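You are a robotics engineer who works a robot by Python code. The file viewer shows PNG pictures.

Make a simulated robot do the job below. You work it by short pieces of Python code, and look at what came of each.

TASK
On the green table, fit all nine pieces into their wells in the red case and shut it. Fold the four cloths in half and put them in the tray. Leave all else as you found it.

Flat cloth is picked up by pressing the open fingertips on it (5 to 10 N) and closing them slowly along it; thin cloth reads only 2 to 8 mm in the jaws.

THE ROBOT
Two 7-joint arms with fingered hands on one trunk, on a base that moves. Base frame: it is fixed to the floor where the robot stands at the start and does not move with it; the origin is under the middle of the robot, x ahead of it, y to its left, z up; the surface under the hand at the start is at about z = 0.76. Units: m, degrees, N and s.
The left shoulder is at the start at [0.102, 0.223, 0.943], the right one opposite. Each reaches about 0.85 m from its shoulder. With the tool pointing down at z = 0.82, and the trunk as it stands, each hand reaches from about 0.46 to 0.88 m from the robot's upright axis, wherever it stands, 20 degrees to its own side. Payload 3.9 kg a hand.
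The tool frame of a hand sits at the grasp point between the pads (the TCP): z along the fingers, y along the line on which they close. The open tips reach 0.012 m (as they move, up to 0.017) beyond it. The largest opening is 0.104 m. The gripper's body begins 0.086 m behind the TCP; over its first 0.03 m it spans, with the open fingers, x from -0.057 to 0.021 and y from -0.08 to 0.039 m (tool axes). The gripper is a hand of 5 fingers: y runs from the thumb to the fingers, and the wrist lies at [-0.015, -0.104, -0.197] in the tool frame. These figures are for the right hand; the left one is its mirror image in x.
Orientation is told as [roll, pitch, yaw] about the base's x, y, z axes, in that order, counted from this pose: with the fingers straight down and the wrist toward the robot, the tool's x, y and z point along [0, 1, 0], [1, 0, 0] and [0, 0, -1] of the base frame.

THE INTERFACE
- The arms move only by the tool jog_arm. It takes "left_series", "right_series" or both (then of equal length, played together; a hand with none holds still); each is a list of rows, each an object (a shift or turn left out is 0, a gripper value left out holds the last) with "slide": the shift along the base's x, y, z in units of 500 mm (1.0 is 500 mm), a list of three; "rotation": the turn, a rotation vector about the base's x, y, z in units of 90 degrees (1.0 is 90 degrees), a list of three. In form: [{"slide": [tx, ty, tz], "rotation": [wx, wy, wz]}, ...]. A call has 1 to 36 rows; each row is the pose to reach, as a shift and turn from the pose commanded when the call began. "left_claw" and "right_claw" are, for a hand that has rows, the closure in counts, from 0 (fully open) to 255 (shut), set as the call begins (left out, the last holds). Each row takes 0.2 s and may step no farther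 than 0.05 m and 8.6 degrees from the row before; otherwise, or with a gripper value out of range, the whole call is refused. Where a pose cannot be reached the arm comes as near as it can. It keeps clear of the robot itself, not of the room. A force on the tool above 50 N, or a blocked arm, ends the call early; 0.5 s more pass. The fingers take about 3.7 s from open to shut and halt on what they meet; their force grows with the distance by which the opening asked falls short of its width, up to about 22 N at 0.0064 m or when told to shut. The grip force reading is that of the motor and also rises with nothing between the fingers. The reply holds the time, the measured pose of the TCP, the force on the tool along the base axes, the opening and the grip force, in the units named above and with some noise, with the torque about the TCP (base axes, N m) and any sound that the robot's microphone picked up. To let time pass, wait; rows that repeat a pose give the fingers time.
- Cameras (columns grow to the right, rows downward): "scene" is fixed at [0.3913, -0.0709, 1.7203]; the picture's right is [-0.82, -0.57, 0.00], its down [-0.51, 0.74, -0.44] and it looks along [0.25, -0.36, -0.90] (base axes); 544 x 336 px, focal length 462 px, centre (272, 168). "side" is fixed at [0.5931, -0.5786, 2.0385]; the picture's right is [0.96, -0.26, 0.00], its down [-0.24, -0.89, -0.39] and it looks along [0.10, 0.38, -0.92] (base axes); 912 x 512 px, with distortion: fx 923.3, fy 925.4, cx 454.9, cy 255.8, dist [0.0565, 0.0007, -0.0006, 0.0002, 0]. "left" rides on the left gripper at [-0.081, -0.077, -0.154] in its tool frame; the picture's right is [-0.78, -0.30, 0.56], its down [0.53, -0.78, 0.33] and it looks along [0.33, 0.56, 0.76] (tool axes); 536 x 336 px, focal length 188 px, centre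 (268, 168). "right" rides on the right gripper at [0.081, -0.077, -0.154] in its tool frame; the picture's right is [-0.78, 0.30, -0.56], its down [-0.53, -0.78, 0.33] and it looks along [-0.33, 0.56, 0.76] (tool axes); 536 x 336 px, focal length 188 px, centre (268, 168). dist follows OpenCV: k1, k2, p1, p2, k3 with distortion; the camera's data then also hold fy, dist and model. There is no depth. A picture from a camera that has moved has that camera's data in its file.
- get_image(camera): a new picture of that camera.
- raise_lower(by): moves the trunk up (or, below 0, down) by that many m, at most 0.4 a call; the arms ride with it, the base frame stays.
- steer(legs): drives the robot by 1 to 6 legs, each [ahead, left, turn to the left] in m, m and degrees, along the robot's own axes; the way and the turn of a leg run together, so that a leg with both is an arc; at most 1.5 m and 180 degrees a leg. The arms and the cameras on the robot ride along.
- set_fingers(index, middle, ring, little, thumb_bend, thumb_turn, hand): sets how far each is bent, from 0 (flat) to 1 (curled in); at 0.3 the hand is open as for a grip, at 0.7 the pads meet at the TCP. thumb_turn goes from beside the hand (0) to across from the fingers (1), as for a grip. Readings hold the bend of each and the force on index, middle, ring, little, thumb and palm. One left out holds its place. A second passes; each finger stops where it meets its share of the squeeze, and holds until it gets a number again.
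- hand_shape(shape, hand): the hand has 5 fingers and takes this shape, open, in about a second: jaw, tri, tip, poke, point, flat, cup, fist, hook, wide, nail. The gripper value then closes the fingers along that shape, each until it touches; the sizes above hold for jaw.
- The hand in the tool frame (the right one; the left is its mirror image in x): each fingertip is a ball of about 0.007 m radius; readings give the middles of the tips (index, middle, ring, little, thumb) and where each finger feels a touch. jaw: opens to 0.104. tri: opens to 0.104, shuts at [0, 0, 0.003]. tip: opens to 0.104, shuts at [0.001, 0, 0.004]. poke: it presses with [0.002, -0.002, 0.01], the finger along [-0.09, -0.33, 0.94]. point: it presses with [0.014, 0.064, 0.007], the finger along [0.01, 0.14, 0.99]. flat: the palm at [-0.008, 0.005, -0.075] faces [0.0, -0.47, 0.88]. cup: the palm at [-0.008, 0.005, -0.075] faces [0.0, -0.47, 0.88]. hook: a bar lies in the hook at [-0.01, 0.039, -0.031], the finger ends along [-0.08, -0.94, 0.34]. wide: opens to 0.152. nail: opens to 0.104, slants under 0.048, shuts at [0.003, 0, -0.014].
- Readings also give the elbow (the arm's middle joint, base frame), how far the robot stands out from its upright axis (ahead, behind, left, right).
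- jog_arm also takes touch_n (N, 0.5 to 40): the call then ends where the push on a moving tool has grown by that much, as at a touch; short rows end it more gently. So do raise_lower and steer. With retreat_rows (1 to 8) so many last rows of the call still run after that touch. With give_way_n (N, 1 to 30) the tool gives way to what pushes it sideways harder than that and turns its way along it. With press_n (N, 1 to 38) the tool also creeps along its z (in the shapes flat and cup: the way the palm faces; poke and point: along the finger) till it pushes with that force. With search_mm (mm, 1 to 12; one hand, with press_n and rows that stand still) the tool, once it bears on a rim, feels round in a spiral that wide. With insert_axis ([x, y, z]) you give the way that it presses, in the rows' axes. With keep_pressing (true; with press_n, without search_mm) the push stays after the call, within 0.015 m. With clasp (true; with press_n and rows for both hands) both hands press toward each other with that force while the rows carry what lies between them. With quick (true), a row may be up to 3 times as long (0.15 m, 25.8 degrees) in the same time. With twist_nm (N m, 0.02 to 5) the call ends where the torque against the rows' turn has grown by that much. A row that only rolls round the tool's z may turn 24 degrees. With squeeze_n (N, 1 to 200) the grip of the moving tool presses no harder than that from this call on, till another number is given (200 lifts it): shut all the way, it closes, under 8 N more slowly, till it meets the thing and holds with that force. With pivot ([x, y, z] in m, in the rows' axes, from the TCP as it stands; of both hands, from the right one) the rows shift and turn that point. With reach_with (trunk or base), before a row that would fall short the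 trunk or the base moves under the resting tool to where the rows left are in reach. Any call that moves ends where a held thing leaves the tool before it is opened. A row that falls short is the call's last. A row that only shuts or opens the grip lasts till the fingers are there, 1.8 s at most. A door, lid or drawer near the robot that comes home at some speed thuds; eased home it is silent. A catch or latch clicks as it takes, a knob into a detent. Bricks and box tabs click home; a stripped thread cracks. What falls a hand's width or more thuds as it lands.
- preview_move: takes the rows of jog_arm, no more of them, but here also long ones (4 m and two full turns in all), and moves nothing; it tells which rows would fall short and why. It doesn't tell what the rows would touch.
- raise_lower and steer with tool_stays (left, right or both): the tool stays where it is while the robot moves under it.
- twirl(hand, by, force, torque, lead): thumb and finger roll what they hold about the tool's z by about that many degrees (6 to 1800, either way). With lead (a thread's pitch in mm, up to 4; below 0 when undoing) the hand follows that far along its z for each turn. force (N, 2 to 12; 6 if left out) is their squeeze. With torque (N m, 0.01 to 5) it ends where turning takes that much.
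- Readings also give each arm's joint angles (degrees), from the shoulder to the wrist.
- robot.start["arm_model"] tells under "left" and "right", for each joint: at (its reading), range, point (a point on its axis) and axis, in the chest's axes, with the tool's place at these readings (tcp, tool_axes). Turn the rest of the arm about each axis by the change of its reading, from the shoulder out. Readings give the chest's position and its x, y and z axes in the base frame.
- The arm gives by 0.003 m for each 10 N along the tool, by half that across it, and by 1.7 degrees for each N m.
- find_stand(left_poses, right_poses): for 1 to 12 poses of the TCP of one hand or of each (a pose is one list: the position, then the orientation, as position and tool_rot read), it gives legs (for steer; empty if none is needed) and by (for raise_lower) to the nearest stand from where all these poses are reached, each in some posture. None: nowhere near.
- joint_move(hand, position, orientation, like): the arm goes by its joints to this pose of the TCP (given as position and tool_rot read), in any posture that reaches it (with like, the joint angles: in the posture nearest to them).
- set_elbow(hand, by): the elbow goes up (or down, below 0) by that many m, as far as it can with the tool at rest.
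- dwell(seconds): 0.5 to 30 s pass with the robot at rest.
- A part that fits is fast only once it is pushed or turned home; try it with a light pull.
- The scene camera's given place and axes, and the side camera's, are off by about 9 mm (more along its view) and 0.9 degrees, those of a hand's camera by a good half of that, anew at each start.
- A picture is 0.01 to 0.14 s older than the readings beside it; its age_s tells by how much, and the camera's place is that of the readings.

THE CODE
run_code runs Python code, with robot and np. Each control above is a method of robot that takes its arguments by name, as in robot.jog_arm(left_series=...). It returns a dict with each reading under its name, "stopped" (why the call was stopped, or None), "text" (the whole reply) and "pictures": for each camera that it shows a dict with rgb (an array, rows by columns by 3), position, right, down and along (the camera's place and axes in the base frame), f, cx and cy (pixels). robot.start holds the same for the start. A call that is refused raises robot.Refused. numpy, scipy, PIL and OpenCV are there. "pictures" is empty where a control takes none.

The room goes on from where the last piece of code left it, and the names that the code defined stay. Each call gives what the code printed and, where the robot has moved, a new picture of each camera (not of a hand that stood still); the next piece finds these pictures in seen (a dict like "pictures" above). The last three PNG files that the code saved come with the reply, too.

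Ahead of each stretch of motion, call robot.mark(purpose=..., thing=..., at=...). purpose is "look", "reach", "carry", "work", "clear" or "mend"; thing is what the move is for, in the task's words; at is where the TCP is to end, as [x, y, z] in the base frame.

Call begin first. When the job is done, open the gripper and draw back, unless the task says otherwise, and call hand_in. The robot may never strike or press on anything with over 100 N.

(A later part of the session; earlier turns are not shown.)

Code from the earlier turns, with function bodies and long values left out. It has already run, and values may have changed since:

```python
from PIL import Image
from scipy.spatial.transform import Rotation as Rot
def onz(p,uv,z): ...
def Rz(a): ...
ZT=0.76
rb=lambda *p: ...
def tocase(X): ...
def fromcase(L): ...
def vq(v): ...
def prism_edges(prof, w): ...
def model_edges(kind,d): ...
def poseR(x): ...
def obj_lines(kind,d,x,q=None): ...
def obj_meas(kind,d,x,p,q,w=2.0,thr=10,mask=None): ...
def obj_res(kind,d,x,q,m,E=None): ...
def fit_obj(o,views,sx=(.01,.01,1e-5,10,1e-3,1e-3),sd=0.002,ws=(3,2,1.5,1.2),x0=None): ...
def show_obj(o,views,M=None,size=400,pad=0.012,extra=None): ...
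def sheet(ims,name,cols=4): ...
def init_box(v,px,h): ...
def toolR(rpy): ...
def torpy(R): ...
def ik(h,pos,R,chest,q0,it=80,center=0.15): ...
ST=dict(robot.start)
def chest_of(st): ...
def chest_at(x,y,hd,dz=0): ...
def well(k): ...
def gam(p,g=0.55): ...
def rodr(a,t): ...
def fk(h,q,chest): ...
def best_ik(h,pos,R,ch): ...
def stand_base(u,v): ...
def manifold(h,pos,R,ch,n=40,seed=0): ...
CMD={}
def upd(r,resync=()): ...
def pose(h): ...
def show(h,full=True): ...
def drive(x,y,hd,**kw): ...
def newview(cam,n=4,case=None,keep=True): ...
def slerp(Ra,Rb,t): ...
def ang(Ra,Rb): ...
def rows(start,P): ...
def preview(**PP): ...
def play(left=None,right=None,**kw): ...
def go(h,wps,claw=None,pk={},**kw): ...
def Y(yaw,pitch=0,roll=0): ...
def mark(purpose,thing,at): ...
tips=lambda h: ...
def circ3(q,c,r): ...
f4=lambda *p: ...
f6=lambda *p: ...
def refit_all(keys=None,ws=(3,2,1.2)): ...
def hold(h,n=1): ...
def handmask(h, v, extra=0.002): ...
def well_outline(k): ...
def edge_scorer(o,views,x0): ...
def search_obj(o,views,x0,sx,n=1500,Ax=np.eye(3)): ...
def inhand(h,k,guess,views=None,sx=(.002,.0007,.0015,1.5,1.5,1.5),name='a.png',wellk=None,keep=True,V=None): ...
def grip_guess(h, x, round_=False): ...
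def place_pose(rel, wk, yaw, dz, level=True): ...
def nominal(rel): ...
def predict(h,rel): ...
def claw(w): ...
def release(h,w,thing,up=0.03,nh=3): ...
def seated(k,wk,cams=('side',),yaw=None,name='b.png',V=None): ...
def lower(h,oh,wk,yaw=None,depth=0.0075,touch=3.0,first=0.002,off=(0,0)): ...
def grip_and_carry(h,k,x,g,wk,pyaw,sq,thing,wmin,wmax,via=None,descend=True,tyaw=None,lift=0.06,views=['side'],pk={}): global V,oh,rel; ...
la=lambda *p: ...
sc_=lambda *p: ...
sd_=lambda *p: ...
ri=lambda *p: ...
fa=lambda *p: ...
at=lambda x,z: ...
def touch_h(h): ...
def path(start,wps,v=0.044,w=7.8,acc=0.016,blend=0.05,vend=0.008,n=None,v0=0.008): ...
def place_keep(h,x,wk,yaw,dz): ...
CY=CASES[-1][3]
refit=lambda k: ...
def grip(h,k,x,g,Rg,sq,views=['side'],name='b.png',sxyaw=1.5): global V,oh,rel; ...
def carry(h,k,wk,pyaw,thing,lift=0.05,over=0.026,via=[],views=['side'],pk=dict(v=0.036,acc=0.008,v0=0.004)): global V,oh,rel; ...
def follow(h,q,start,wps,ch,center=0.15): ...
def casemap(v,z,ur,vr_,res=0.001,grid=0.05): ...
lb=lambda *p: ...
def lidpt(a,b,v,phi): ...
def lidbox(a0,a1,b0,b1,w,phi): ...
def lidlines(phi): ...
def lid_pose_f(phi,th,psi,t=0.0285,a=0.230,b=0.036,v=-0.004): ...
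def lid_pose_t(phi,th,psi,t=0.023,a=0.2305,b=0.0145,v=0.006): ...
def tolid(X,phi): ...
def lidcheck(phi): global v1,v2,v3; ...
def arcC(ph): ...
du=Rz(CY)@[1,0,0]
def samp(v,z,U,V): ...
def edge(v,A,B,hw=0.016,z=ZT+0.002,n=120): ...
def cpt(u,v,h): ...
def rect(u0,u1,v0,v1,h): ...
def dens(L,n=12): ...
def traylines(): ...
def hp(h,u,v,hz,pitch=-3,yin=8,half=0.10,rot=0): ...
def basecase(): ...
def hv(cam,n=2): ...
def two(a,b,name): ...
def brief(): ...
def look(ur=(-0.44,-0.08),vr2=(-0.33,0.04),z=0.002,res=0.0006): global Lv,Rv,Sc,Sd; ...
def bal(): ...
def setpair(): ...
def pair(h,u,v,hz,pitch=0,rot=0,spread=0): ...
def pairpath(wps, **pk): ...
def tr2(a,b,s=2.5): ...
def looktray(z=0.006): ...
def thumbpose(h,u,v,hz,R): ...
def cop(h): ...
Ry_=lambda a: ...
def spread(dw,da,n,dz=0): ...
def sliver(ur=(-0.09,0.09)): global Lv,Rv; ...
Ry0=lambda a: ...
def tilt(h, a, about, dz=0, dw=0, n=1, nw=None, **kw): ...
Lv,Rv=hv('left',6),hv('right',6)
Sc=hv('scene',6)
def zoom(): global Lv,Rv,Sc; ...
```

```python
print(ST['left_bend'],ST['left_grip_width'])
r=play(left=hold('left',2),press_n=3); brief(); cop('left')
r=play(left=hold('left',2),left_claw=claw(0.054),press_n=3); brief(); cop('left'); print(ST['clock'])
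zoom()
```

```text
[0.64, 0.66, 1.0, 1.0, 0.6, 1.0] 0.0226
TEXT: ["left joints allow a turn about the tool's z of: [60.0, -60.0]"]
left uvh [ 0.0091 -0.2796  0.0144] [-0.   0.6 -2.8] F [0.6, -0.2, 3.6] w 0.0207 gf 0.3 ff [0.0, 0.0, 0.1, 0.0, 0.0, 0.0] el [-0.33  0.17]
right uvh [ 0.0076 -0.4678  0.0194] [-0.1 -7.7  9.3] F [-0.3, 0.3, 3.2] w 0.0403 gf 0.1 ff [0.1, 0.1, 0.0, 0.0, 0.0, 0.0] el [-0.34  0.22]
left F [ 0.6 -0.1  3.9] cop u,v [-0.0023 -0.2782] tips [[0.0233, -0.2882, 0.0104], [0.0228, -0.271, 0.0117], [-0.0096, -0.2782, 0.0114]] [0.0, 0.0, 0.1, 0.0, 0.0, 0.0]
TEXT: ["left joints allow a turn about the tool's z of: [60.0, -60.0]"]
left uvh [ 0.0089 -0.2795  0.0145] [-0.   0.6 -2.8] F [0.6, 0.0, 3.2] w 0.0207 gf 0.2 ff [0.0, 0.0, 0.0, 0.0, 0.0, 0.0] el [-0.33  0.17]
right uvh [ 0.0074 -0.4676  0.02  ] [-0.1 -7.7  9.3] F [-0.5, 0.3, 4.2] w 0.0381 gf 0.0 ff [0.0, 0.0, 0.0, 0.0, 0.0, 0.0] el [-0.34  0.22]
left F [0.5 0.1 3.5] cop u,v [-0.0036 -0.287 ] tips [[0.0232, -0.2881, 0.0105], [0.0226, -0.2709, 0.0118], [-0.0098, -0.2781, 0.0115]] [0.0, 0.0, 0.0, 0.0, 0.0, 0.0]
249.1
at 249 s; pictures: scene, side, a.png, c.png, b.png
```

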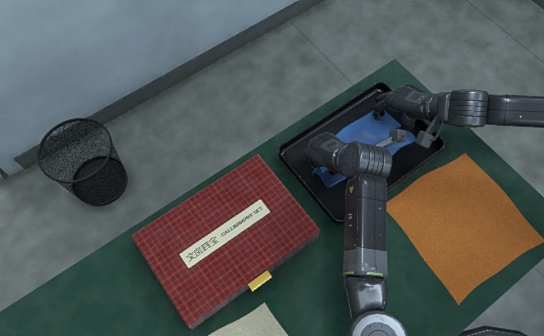

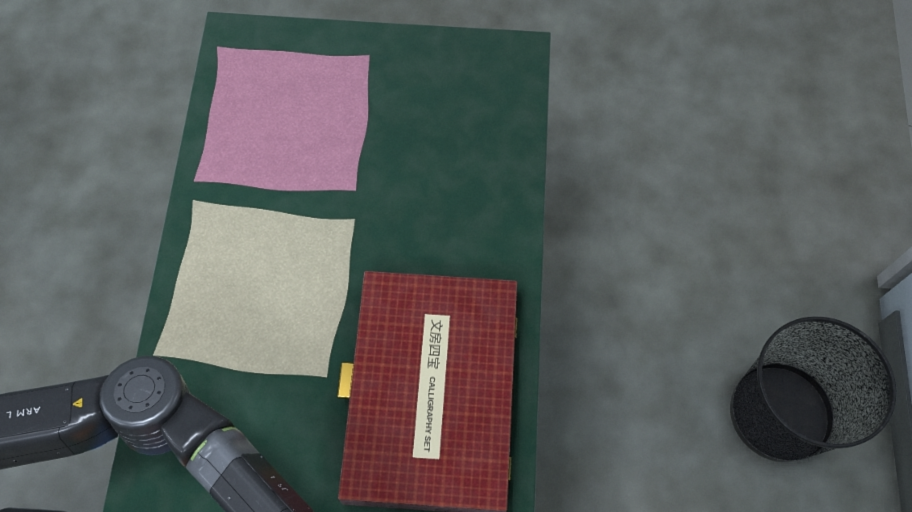

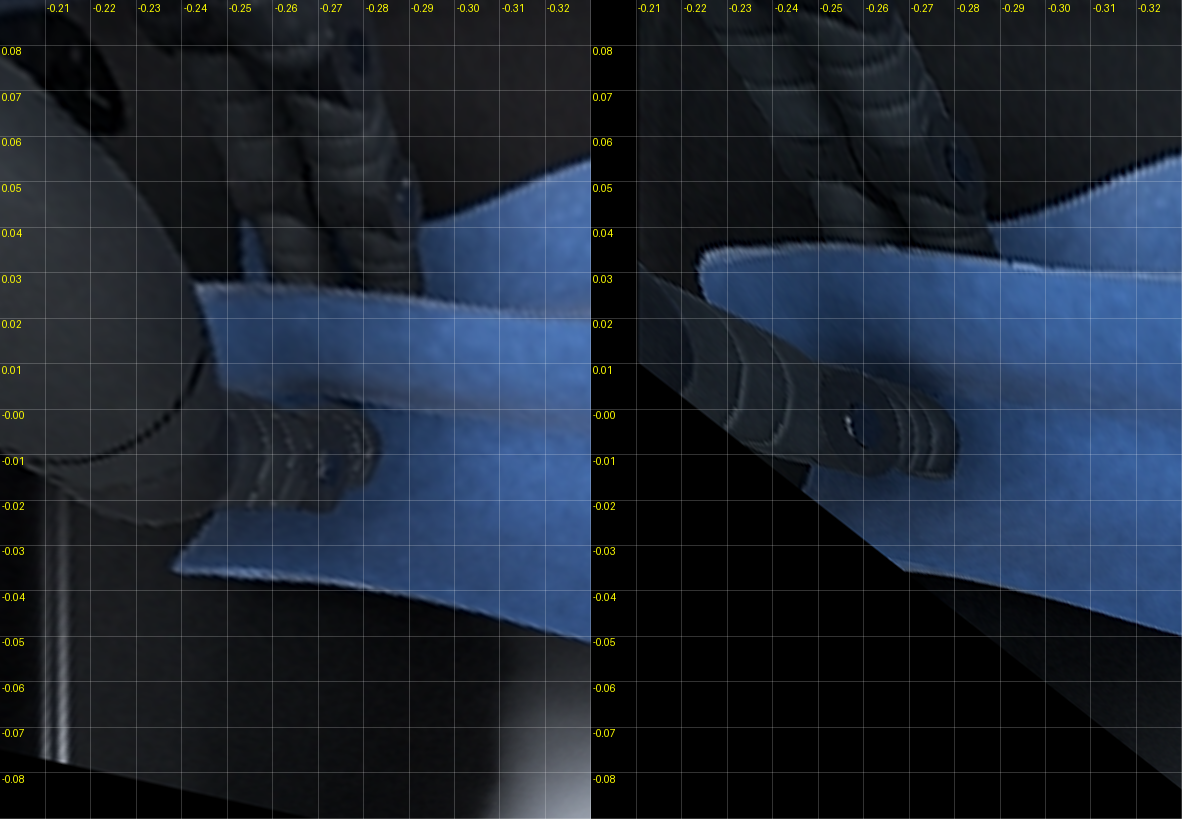

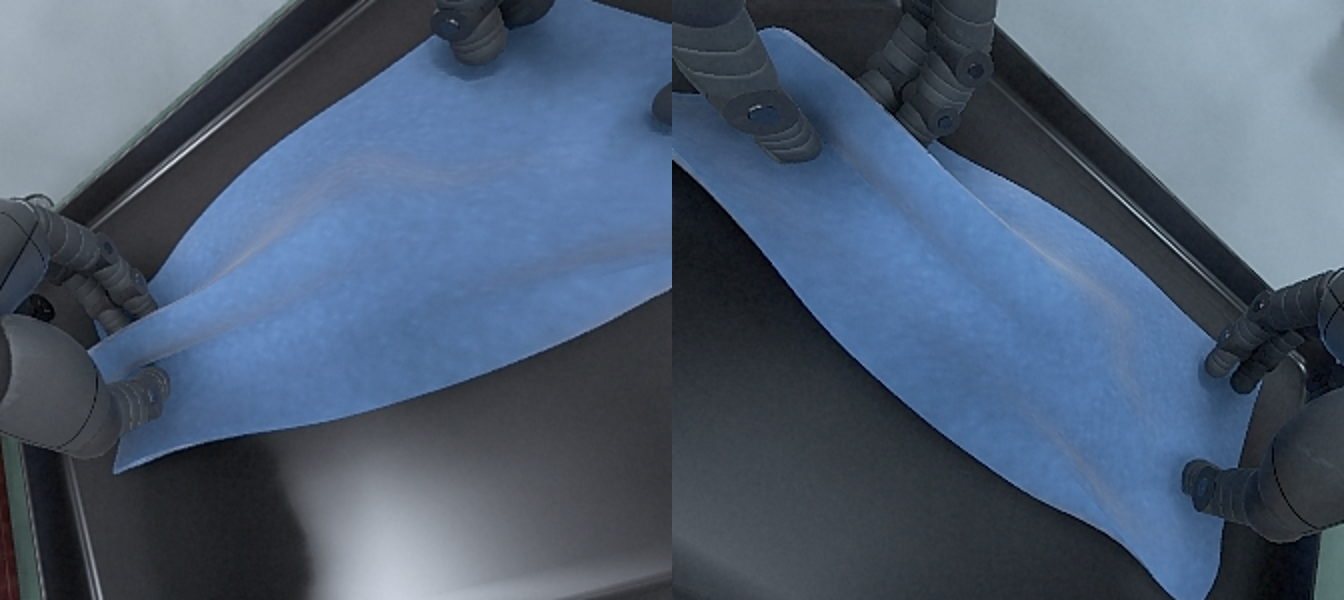

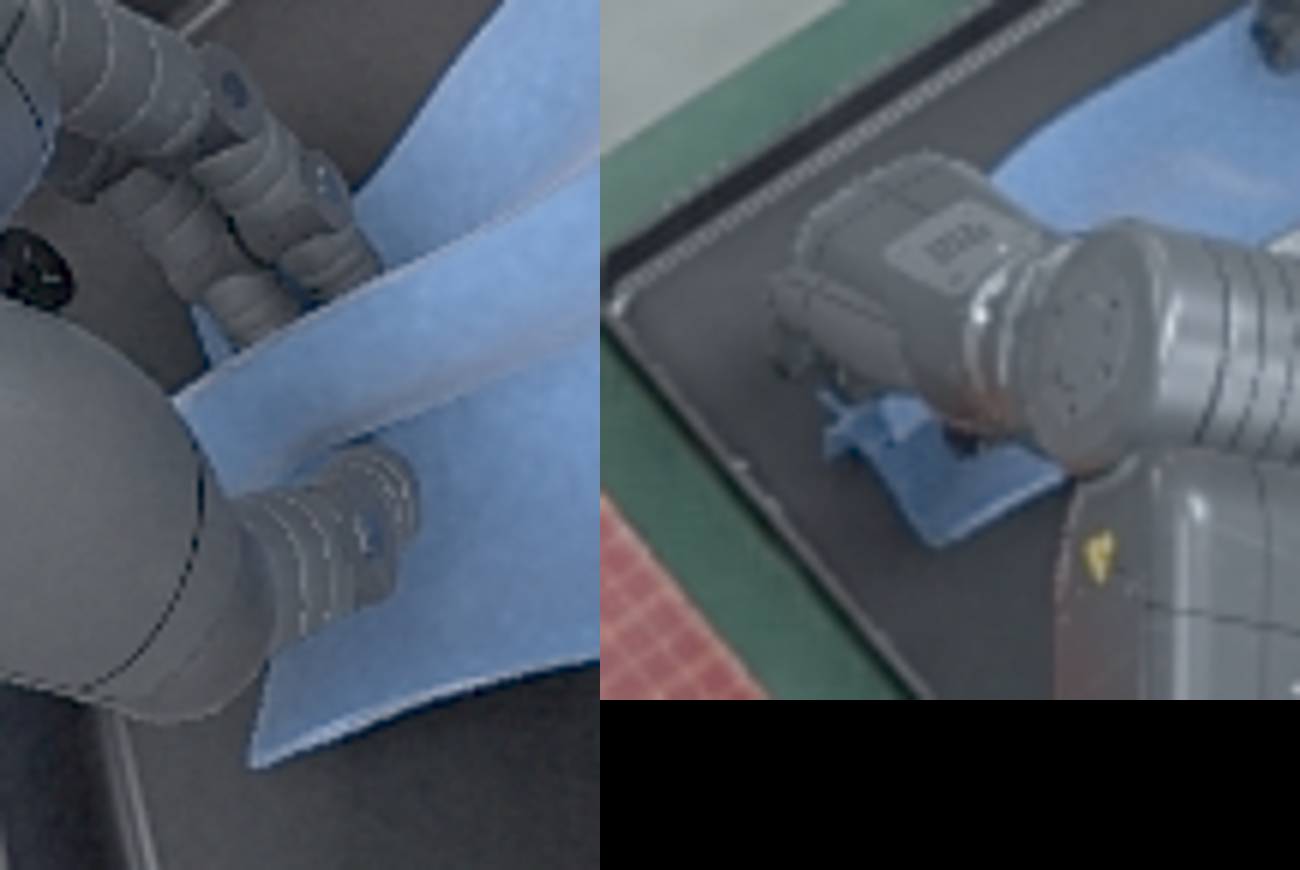

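```python
r=play(left=hold('left',3),left_claw=claw(0.080)); brief(); cop('left'); print(ST['clock'])
zoom()
```

```text
TEXT: ["left joints allow a turn about the tool's z of: [60.0, -60.0]"]
left uvh [ 0.009  -0.2793  0.0147] [ 0.1  0.4 -2.8] F [1.1, 0.1, 3.0] w 0.0795 gf 0.0 ff [0.1, 0.0, 0.0, 0.0, 0.0, 0.0] el [-0.33  0.17]
right uvh [ 0.0075 -0.4675  0.0199] [-0.1 -7.7  9.3] F [-0.5, 0.4, 3.6] w 0.0389 gf 0.0 ff [0.0, 0.0, 0.0, 0.1, 0.0, 0.0] el [-0.34  0.22]
left F [0.9 0.3 3.3] cop u,v [ 0.0551 -0.2824] tips [[0.0554, -0.291, 0.0106], [0.0574, -0.2727, 0.0108], [-0.0396, -0.2766, 0.0122]] [0.1, 0.0, 0.0, 0.0, 0.0, 0.0]
250.8
at 251 s; pictures: scene, left, side, a.png, c.png, b.png
```

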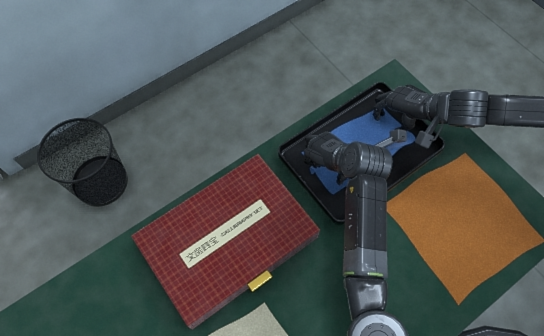

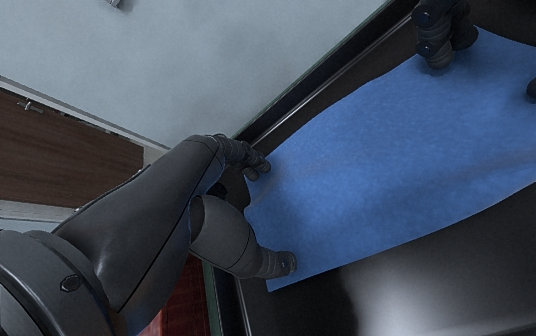

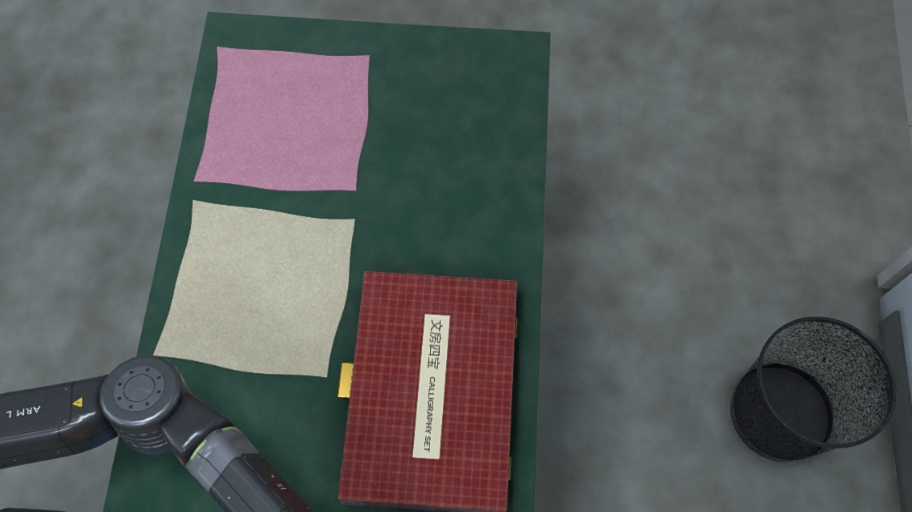

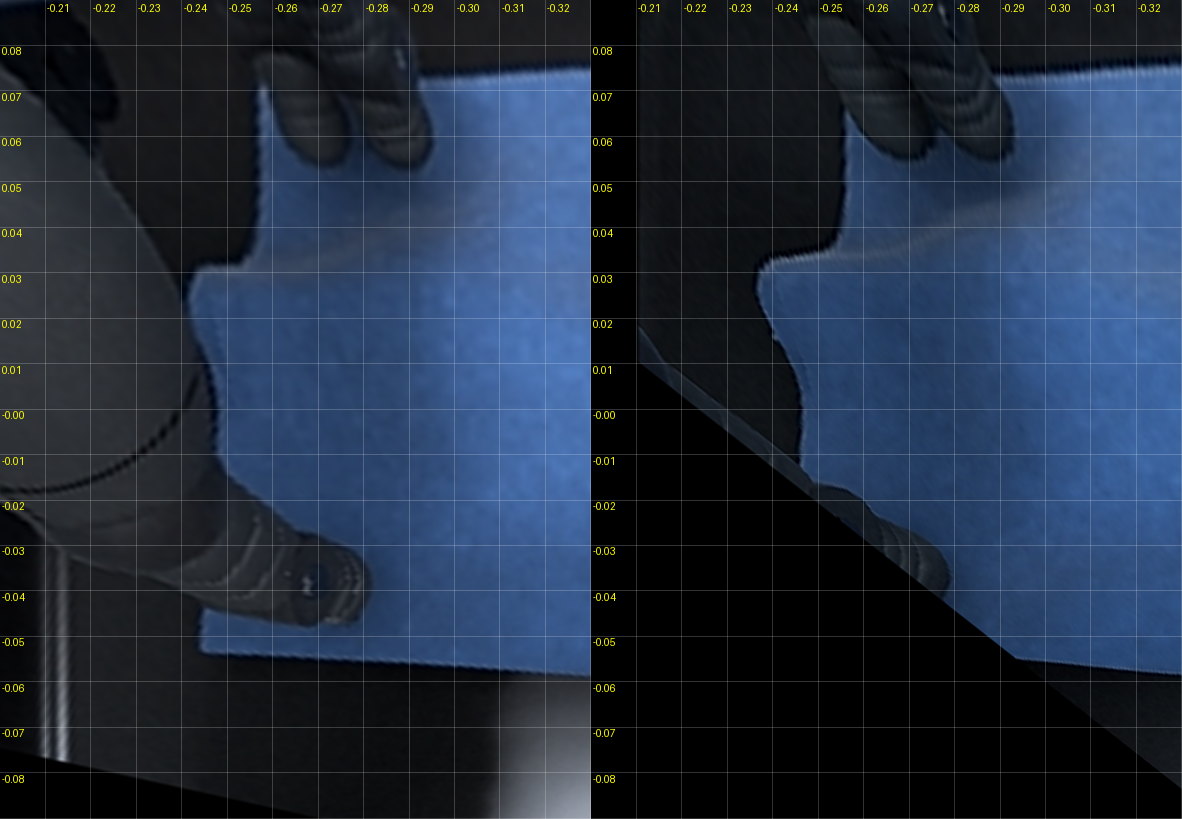

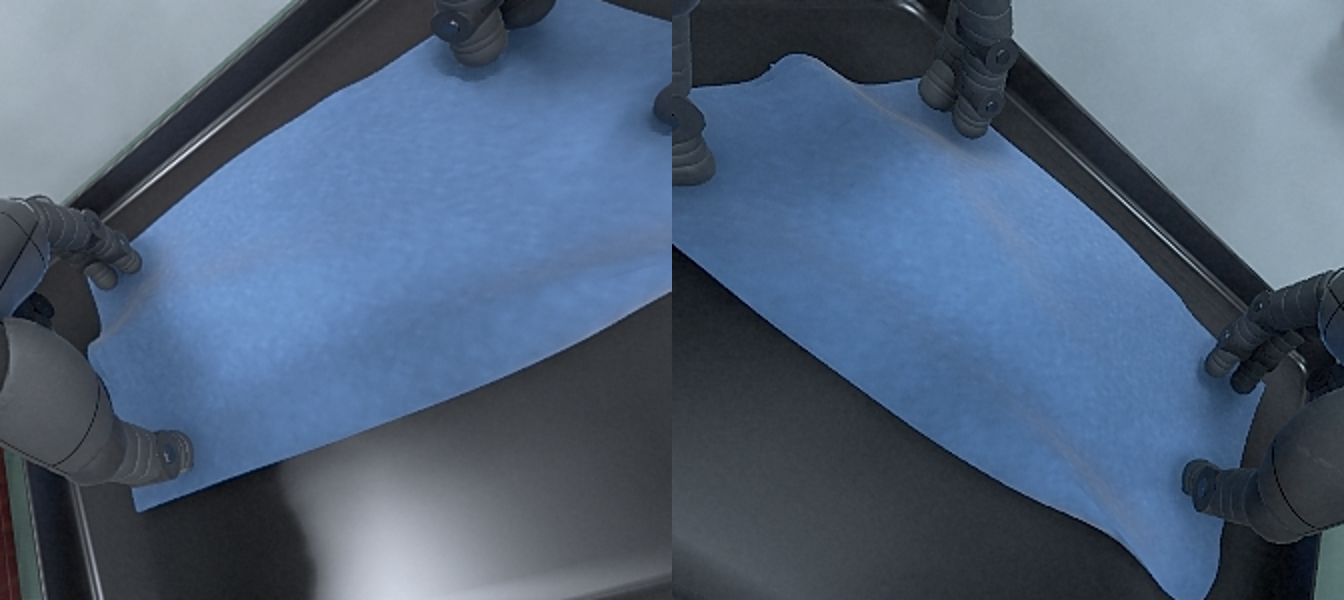

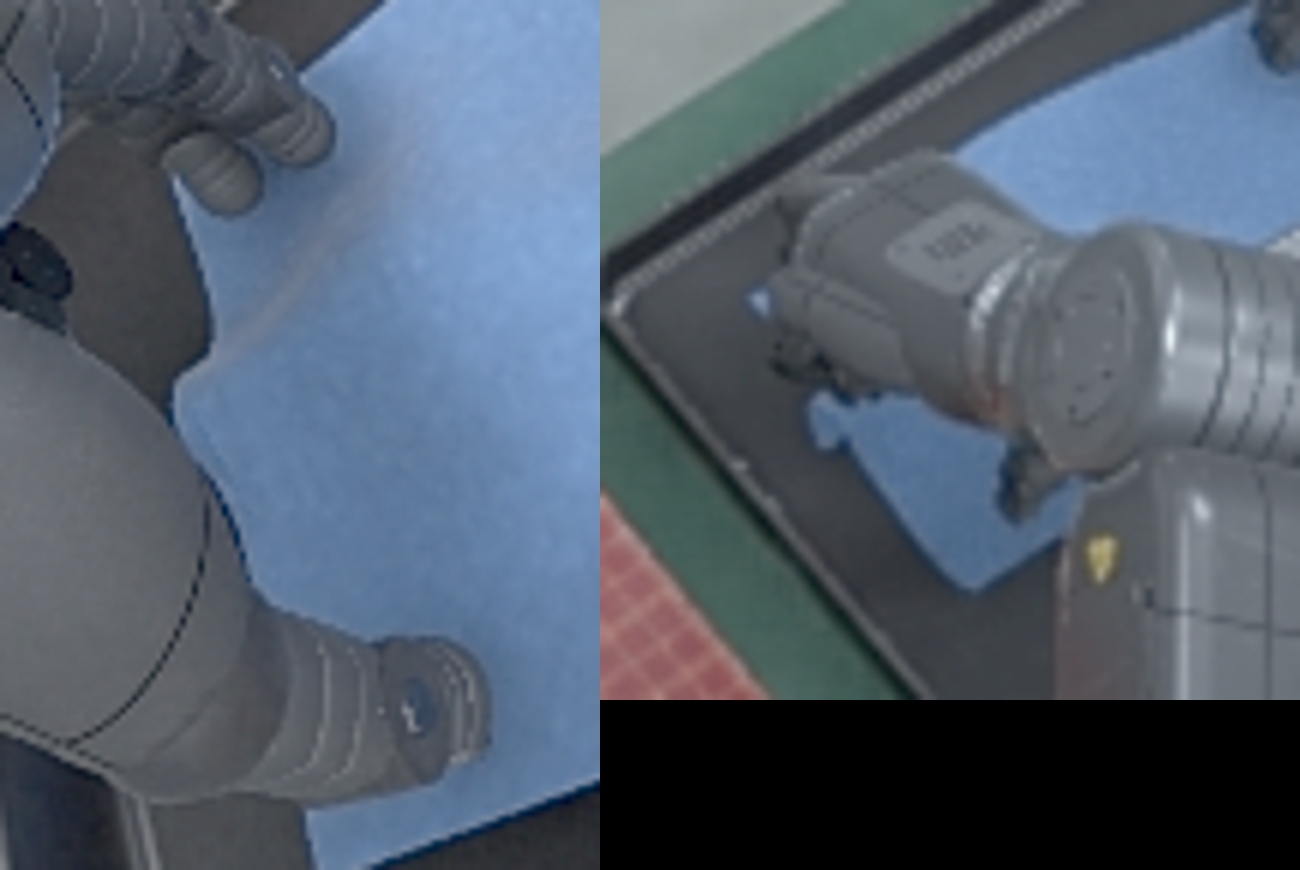

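```python
Lv,Rv=hv('left',8),hv('right',8); Sc=hv('scene',10)
two(Image.fromarray(gam(Lv['p'],0.55)['rgb']).crop((230,160,290,245)).resize((600,850),Image.BICUBIC),Image.fromarray(gam(Rv['p'],0.55)['rgb']).crop((25,10,135,75)).resize((770,455),Image.BICUBIC),'c.png')
Image.fromarray(gam(Sc['p'],0.55)['rgb']).crop((290,140,350,200)).resize((840,840),Image.LANCZOS).save('b.png')
print(np.round(tocase(vq(Sc)['position']),3),np.round(tocase(vq(Lv)['position']),3),np.round(tocase(vq(Rv)['position']),3))
```

```text
[-0.294  0.1    0.943] [-0.063 -0.359  0.151] [-0.096 -0.4    0.139]
at 251 s; pictures: c.png, b.png
```

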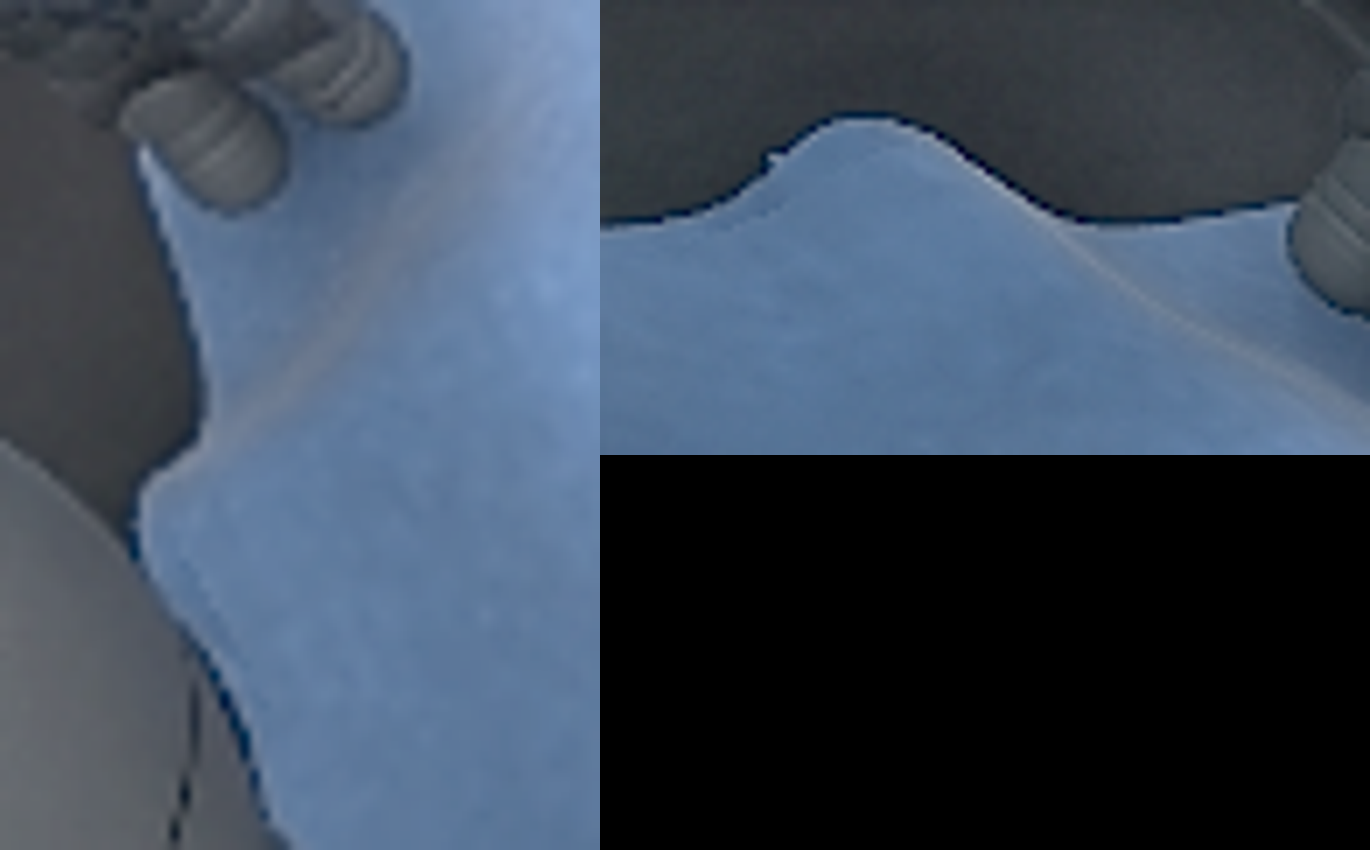

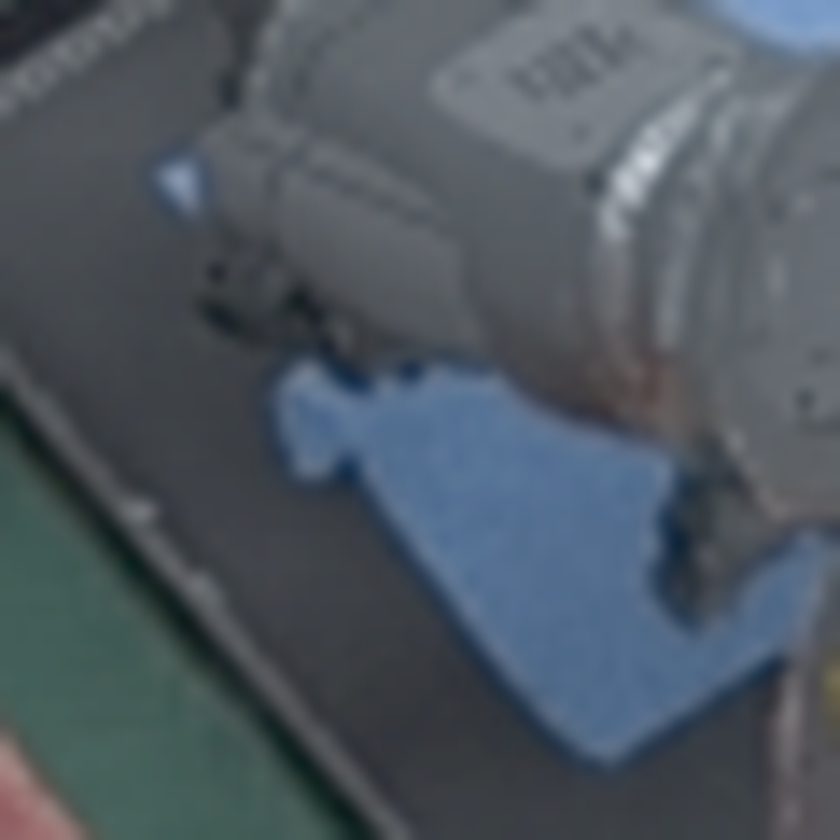

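```python
r=tilt('left',-10,'t',dz=-0.0006,n=3,nw=3); cop('left')
p0,R_=CMD['left']; dv=Rz(CY)@[0,1,0]
PL=[(p0-du*0.034*f-dv*0.005*f,R_) for f in (0.06,0.2,0.4,0.62,0.82,0.95,1.0)]
mark('mend','blue cloth',PL[-1][0])
r=play(left=PL,press_n=2.5,insert_axis=[0,0,-1]); brief(); cop('left')
def zoom(ur=(-0.11,0.11)):
    global Lv,Rv,Sc
    Lv,Rv,Sc=hv('left',3),hv('right',3),hv('scene',4)
    two(casemap(Lv,ZT+0.005,ur,(-0.53,-0.2),0.0005,0.02),casemap(Sc,ZT+0.005,ur,(-0.53,-0.2),0.0005,0.02),'a.png')
    two(Image.fromarray(gam(Lv['p'],0.7)['rgb']).crop((200,36,536,336)).resize((672,600),Image.BICUBIC),Image.fromarray(gam(Rv['p'],0.7)['rgb']).crop((0,0,336,300)).resize((672,600),Image.BICUBIC),'c.png')
    two(Image.fromarray(gam(Lv['p'],0.55)['rgb']).crop((215,145,315,290)).resize((600,870),Image.BICUBIC),Image.fromarray(gam(Sc['p'],0.55)['rgb']).crop((280,110,380,210)).resize((700,700),Image.BICUBIC),'b.png')
zoom()
```

```text
TEXT: ["left joints allow a turn about the tool's z of: [80.0, -80.0]"]
left F [0.3 0.4 3.5] cop u,v [-0.0486 -0.2836] tips [[0.0538, -0.2904, 0.0257], [0.054, -0.2716, 0.0261], [-0.0402, -0.2777, 0.0112]] [0.0, 0.0, 0.1, 0.0, 0.1, 0.1]
TEXT: ["left joints allow a turn about the tool's z of: [100.0, -100.0]"]
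left uvh [-0.0266 -0.284   0.022 ] [ 0.2 -9.4 -2.7] F [1.3, 0.3, 3.1] w 0.0807 gf 0.0 ff [0.1, 0.1, 0.1, 0.0, 0.0, 0.0] el [-0.35  0.16]
right uvh [ 0.0076 -0.4675  0.0197] [-0.1 -7.7  9.3] F [-0.6, 0.3, 3.6] w 0.0392 gf 0.1 ff [0.0, 0.0, 0.1, 0.0, 0.1, 0.0] el [-0.34  0.22]
left F [1.1 0.6 3.4] cop u,v [-0.0796 -0.2839] tips [[0.0199, -0.2953, 0.0253], [0.0201, -0.2765, 0.0256], [-0.073, -0.2808, 0.0115]] [0.1, 0.1, 0.1, 0.0, 0.0, 0.0]
at 254 s; pictures: scene, left, side, a.png, c.png, b.png
```

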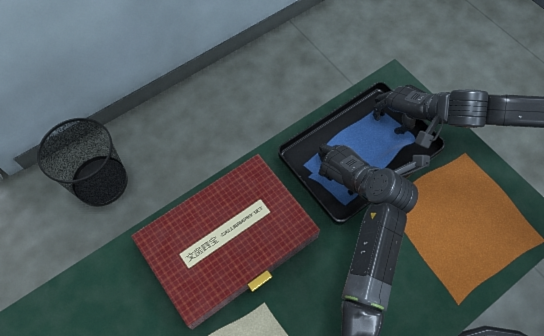

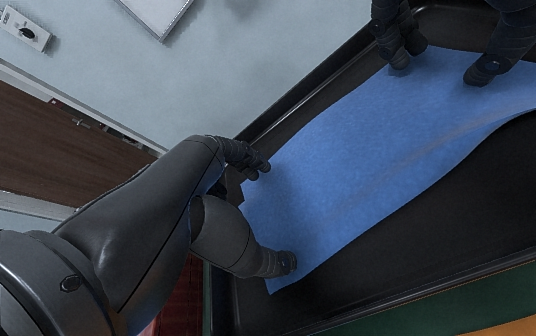

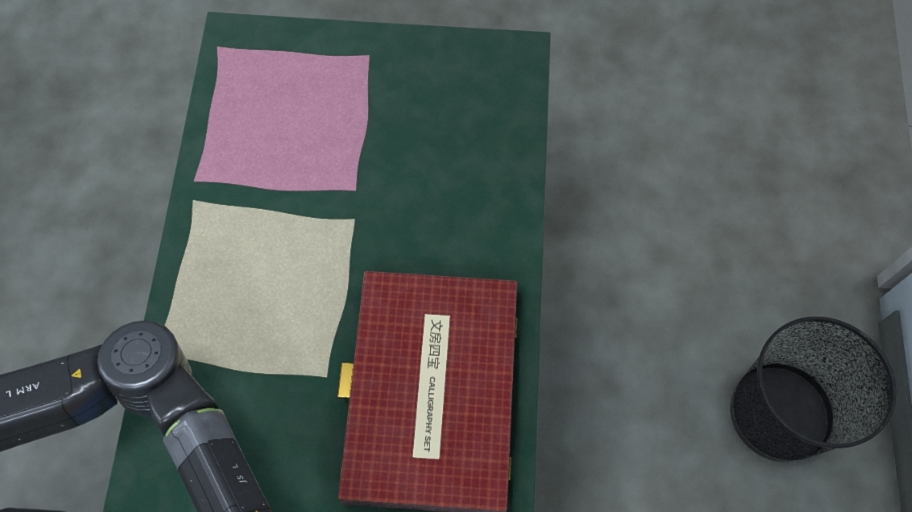

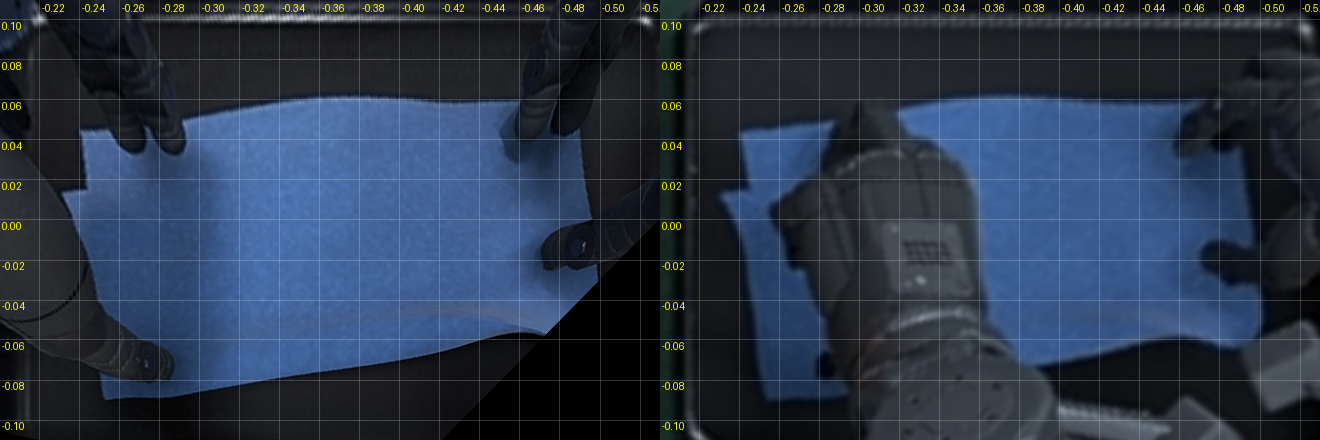

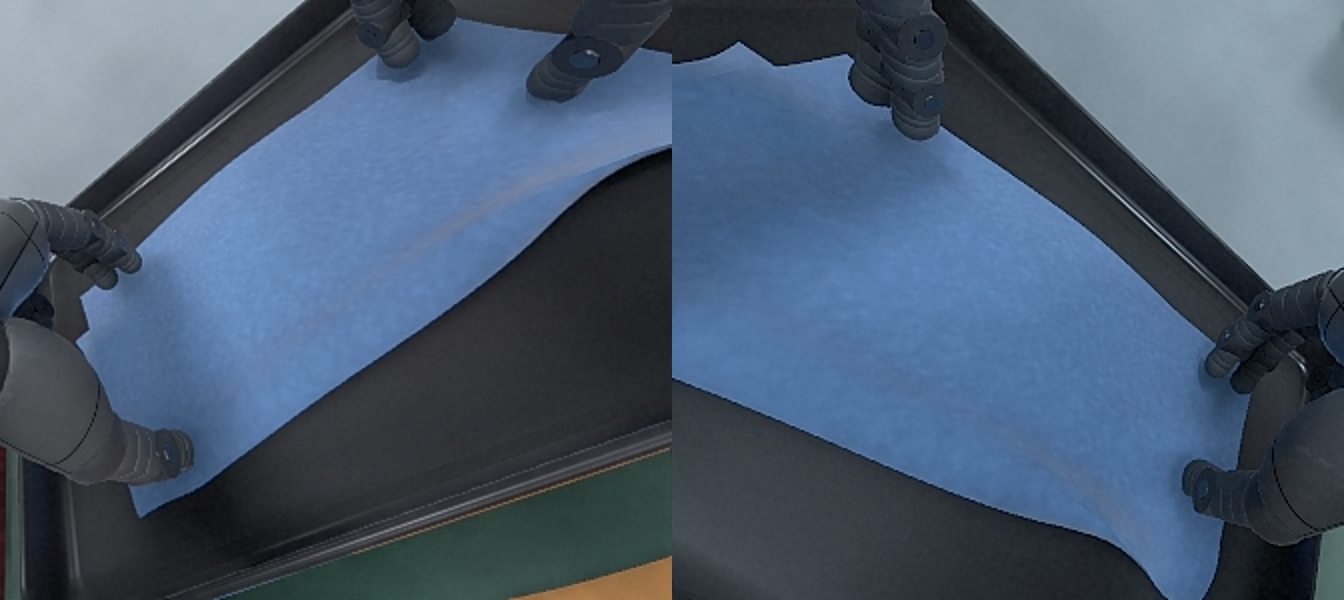

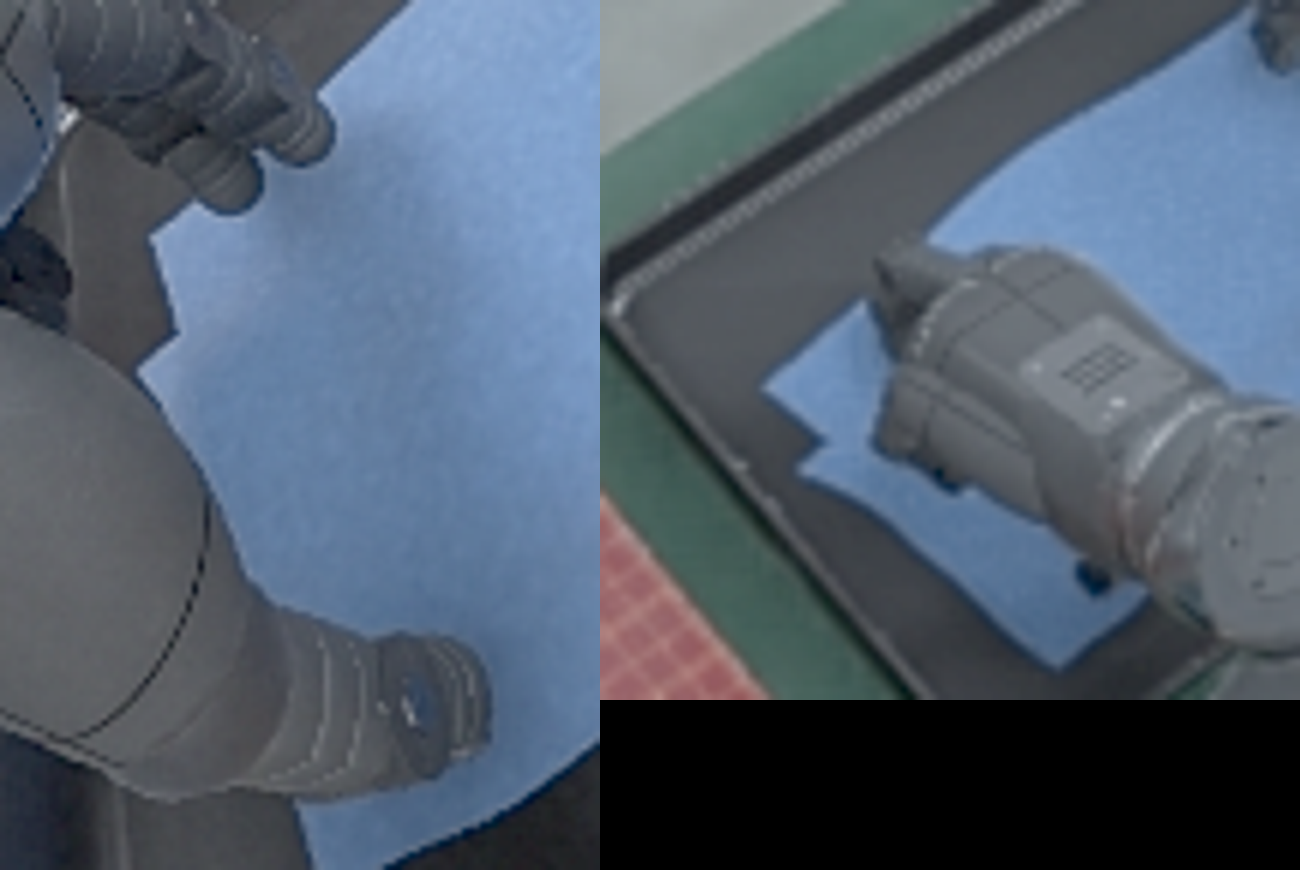

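```python
def slide(spec,n,pn=2.5,**kw):
    # spec[h]=(du,dv,tilt): thumb slides by du,dv while the hand tilts about it
    PP={}
    for h,(a,b,tl) in spec.items():
        p0,R0_=CMD[h]; loc=np.array(ST[h+'_fingertips'][4]); piv=p0+R0_@loc; ax=R0_[:,0].copy(); ax[2]=0; ax/=np.linalg.norm(ax); P=[]
        for i in range(1,n+1):
            f=i/n; s=0.55*f*f*(3-2*f)+0.45*f; Rn=Rot.from_rotvec(ax*np.radians(tl*min(1,f*1.8))).as_matrix()@R0_
            P.append((piv+du*a*s+dv*b*s-Rn@loc,Rn))
        PP[h]=P
    return PP
PP=slide({'left':(0.072,0.005,-13.5),'right':(0.052,0.0,-18)},10); preview(**PP)
mark('mend','blue cloth',PP['left'][-1][0])
r=play(**PP,press_n=2.5,insert_axis=[0,0,-1]); brief(); cop('left'); cop('right')
zoom((-0.08,0.14))
```

```text
every row is in reach
left fingertips at the last pose, as now bent (base frame): [[0.636, -0.565, 0.808], [0.642, -0.549, 0.808], [0.581, -0.506, 0.841], [0.582, -0.495, 0.847], [0.558, -0.524, 0.771]]
right fingertips at the last pose, as now bent (base frame): [[0.576, -0.719, 0.796], [0.573, -0.737, 0.796], [0.514, -0.742, 0.835], [0.509, -0.752, 0.84], [0.526, -0.719, 0.773]]
TEXT: ["left joints allow a turn about the tool's z of: [80.0, -80.0]", "right joints allow a turn about the tool's z of: [80.0, -20.0]"]
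left uvh [ 0.0408 -0.2786  0.0331] [  0.  -22.7  -2.9] F [0.1, 0.3, 2.1] w 0.0807 gf 0.0 ff [0.0, 0.0, 0.1, 0.0, 0.0, 0.0] el [-0.35  0.15]
right uvh [ 0.0555 -0.4677  0.0284] [  0.3 -25.7   9.1] F [-1.3, 0.8, 3.0] w 0.0389 gf 0.1 ff [0.0, 0.0, 0.0, 0.0, 0.0, 0.0] el [-0.34  0.2 ]
left F [-0.1  0.2  2.4] cop u,v [-0.0117 -0.2926] tips [[0.0853, -0.29, 0.0471], [0.0855, -0.2712, 0.0473], [-0.0019, -0.2755, 0.0121]] [0.0, 0.0, 0.1, 0.0, 0.0, 0.0]
right F [-1.2  0.3  2.5] cop u,v [ 0.0453 -0.4628] tips [[0.0797, -0.4549, 0.0362], [0.082, -0.4727, 0.0365], [0.0316, -0.4717, 0.0133]] [0.0, 0.0, 0.0, 0.0, 0.0, 0.0]
at 256 s; pictures: scene, right, left, side, a.png, c.png, b.png
```

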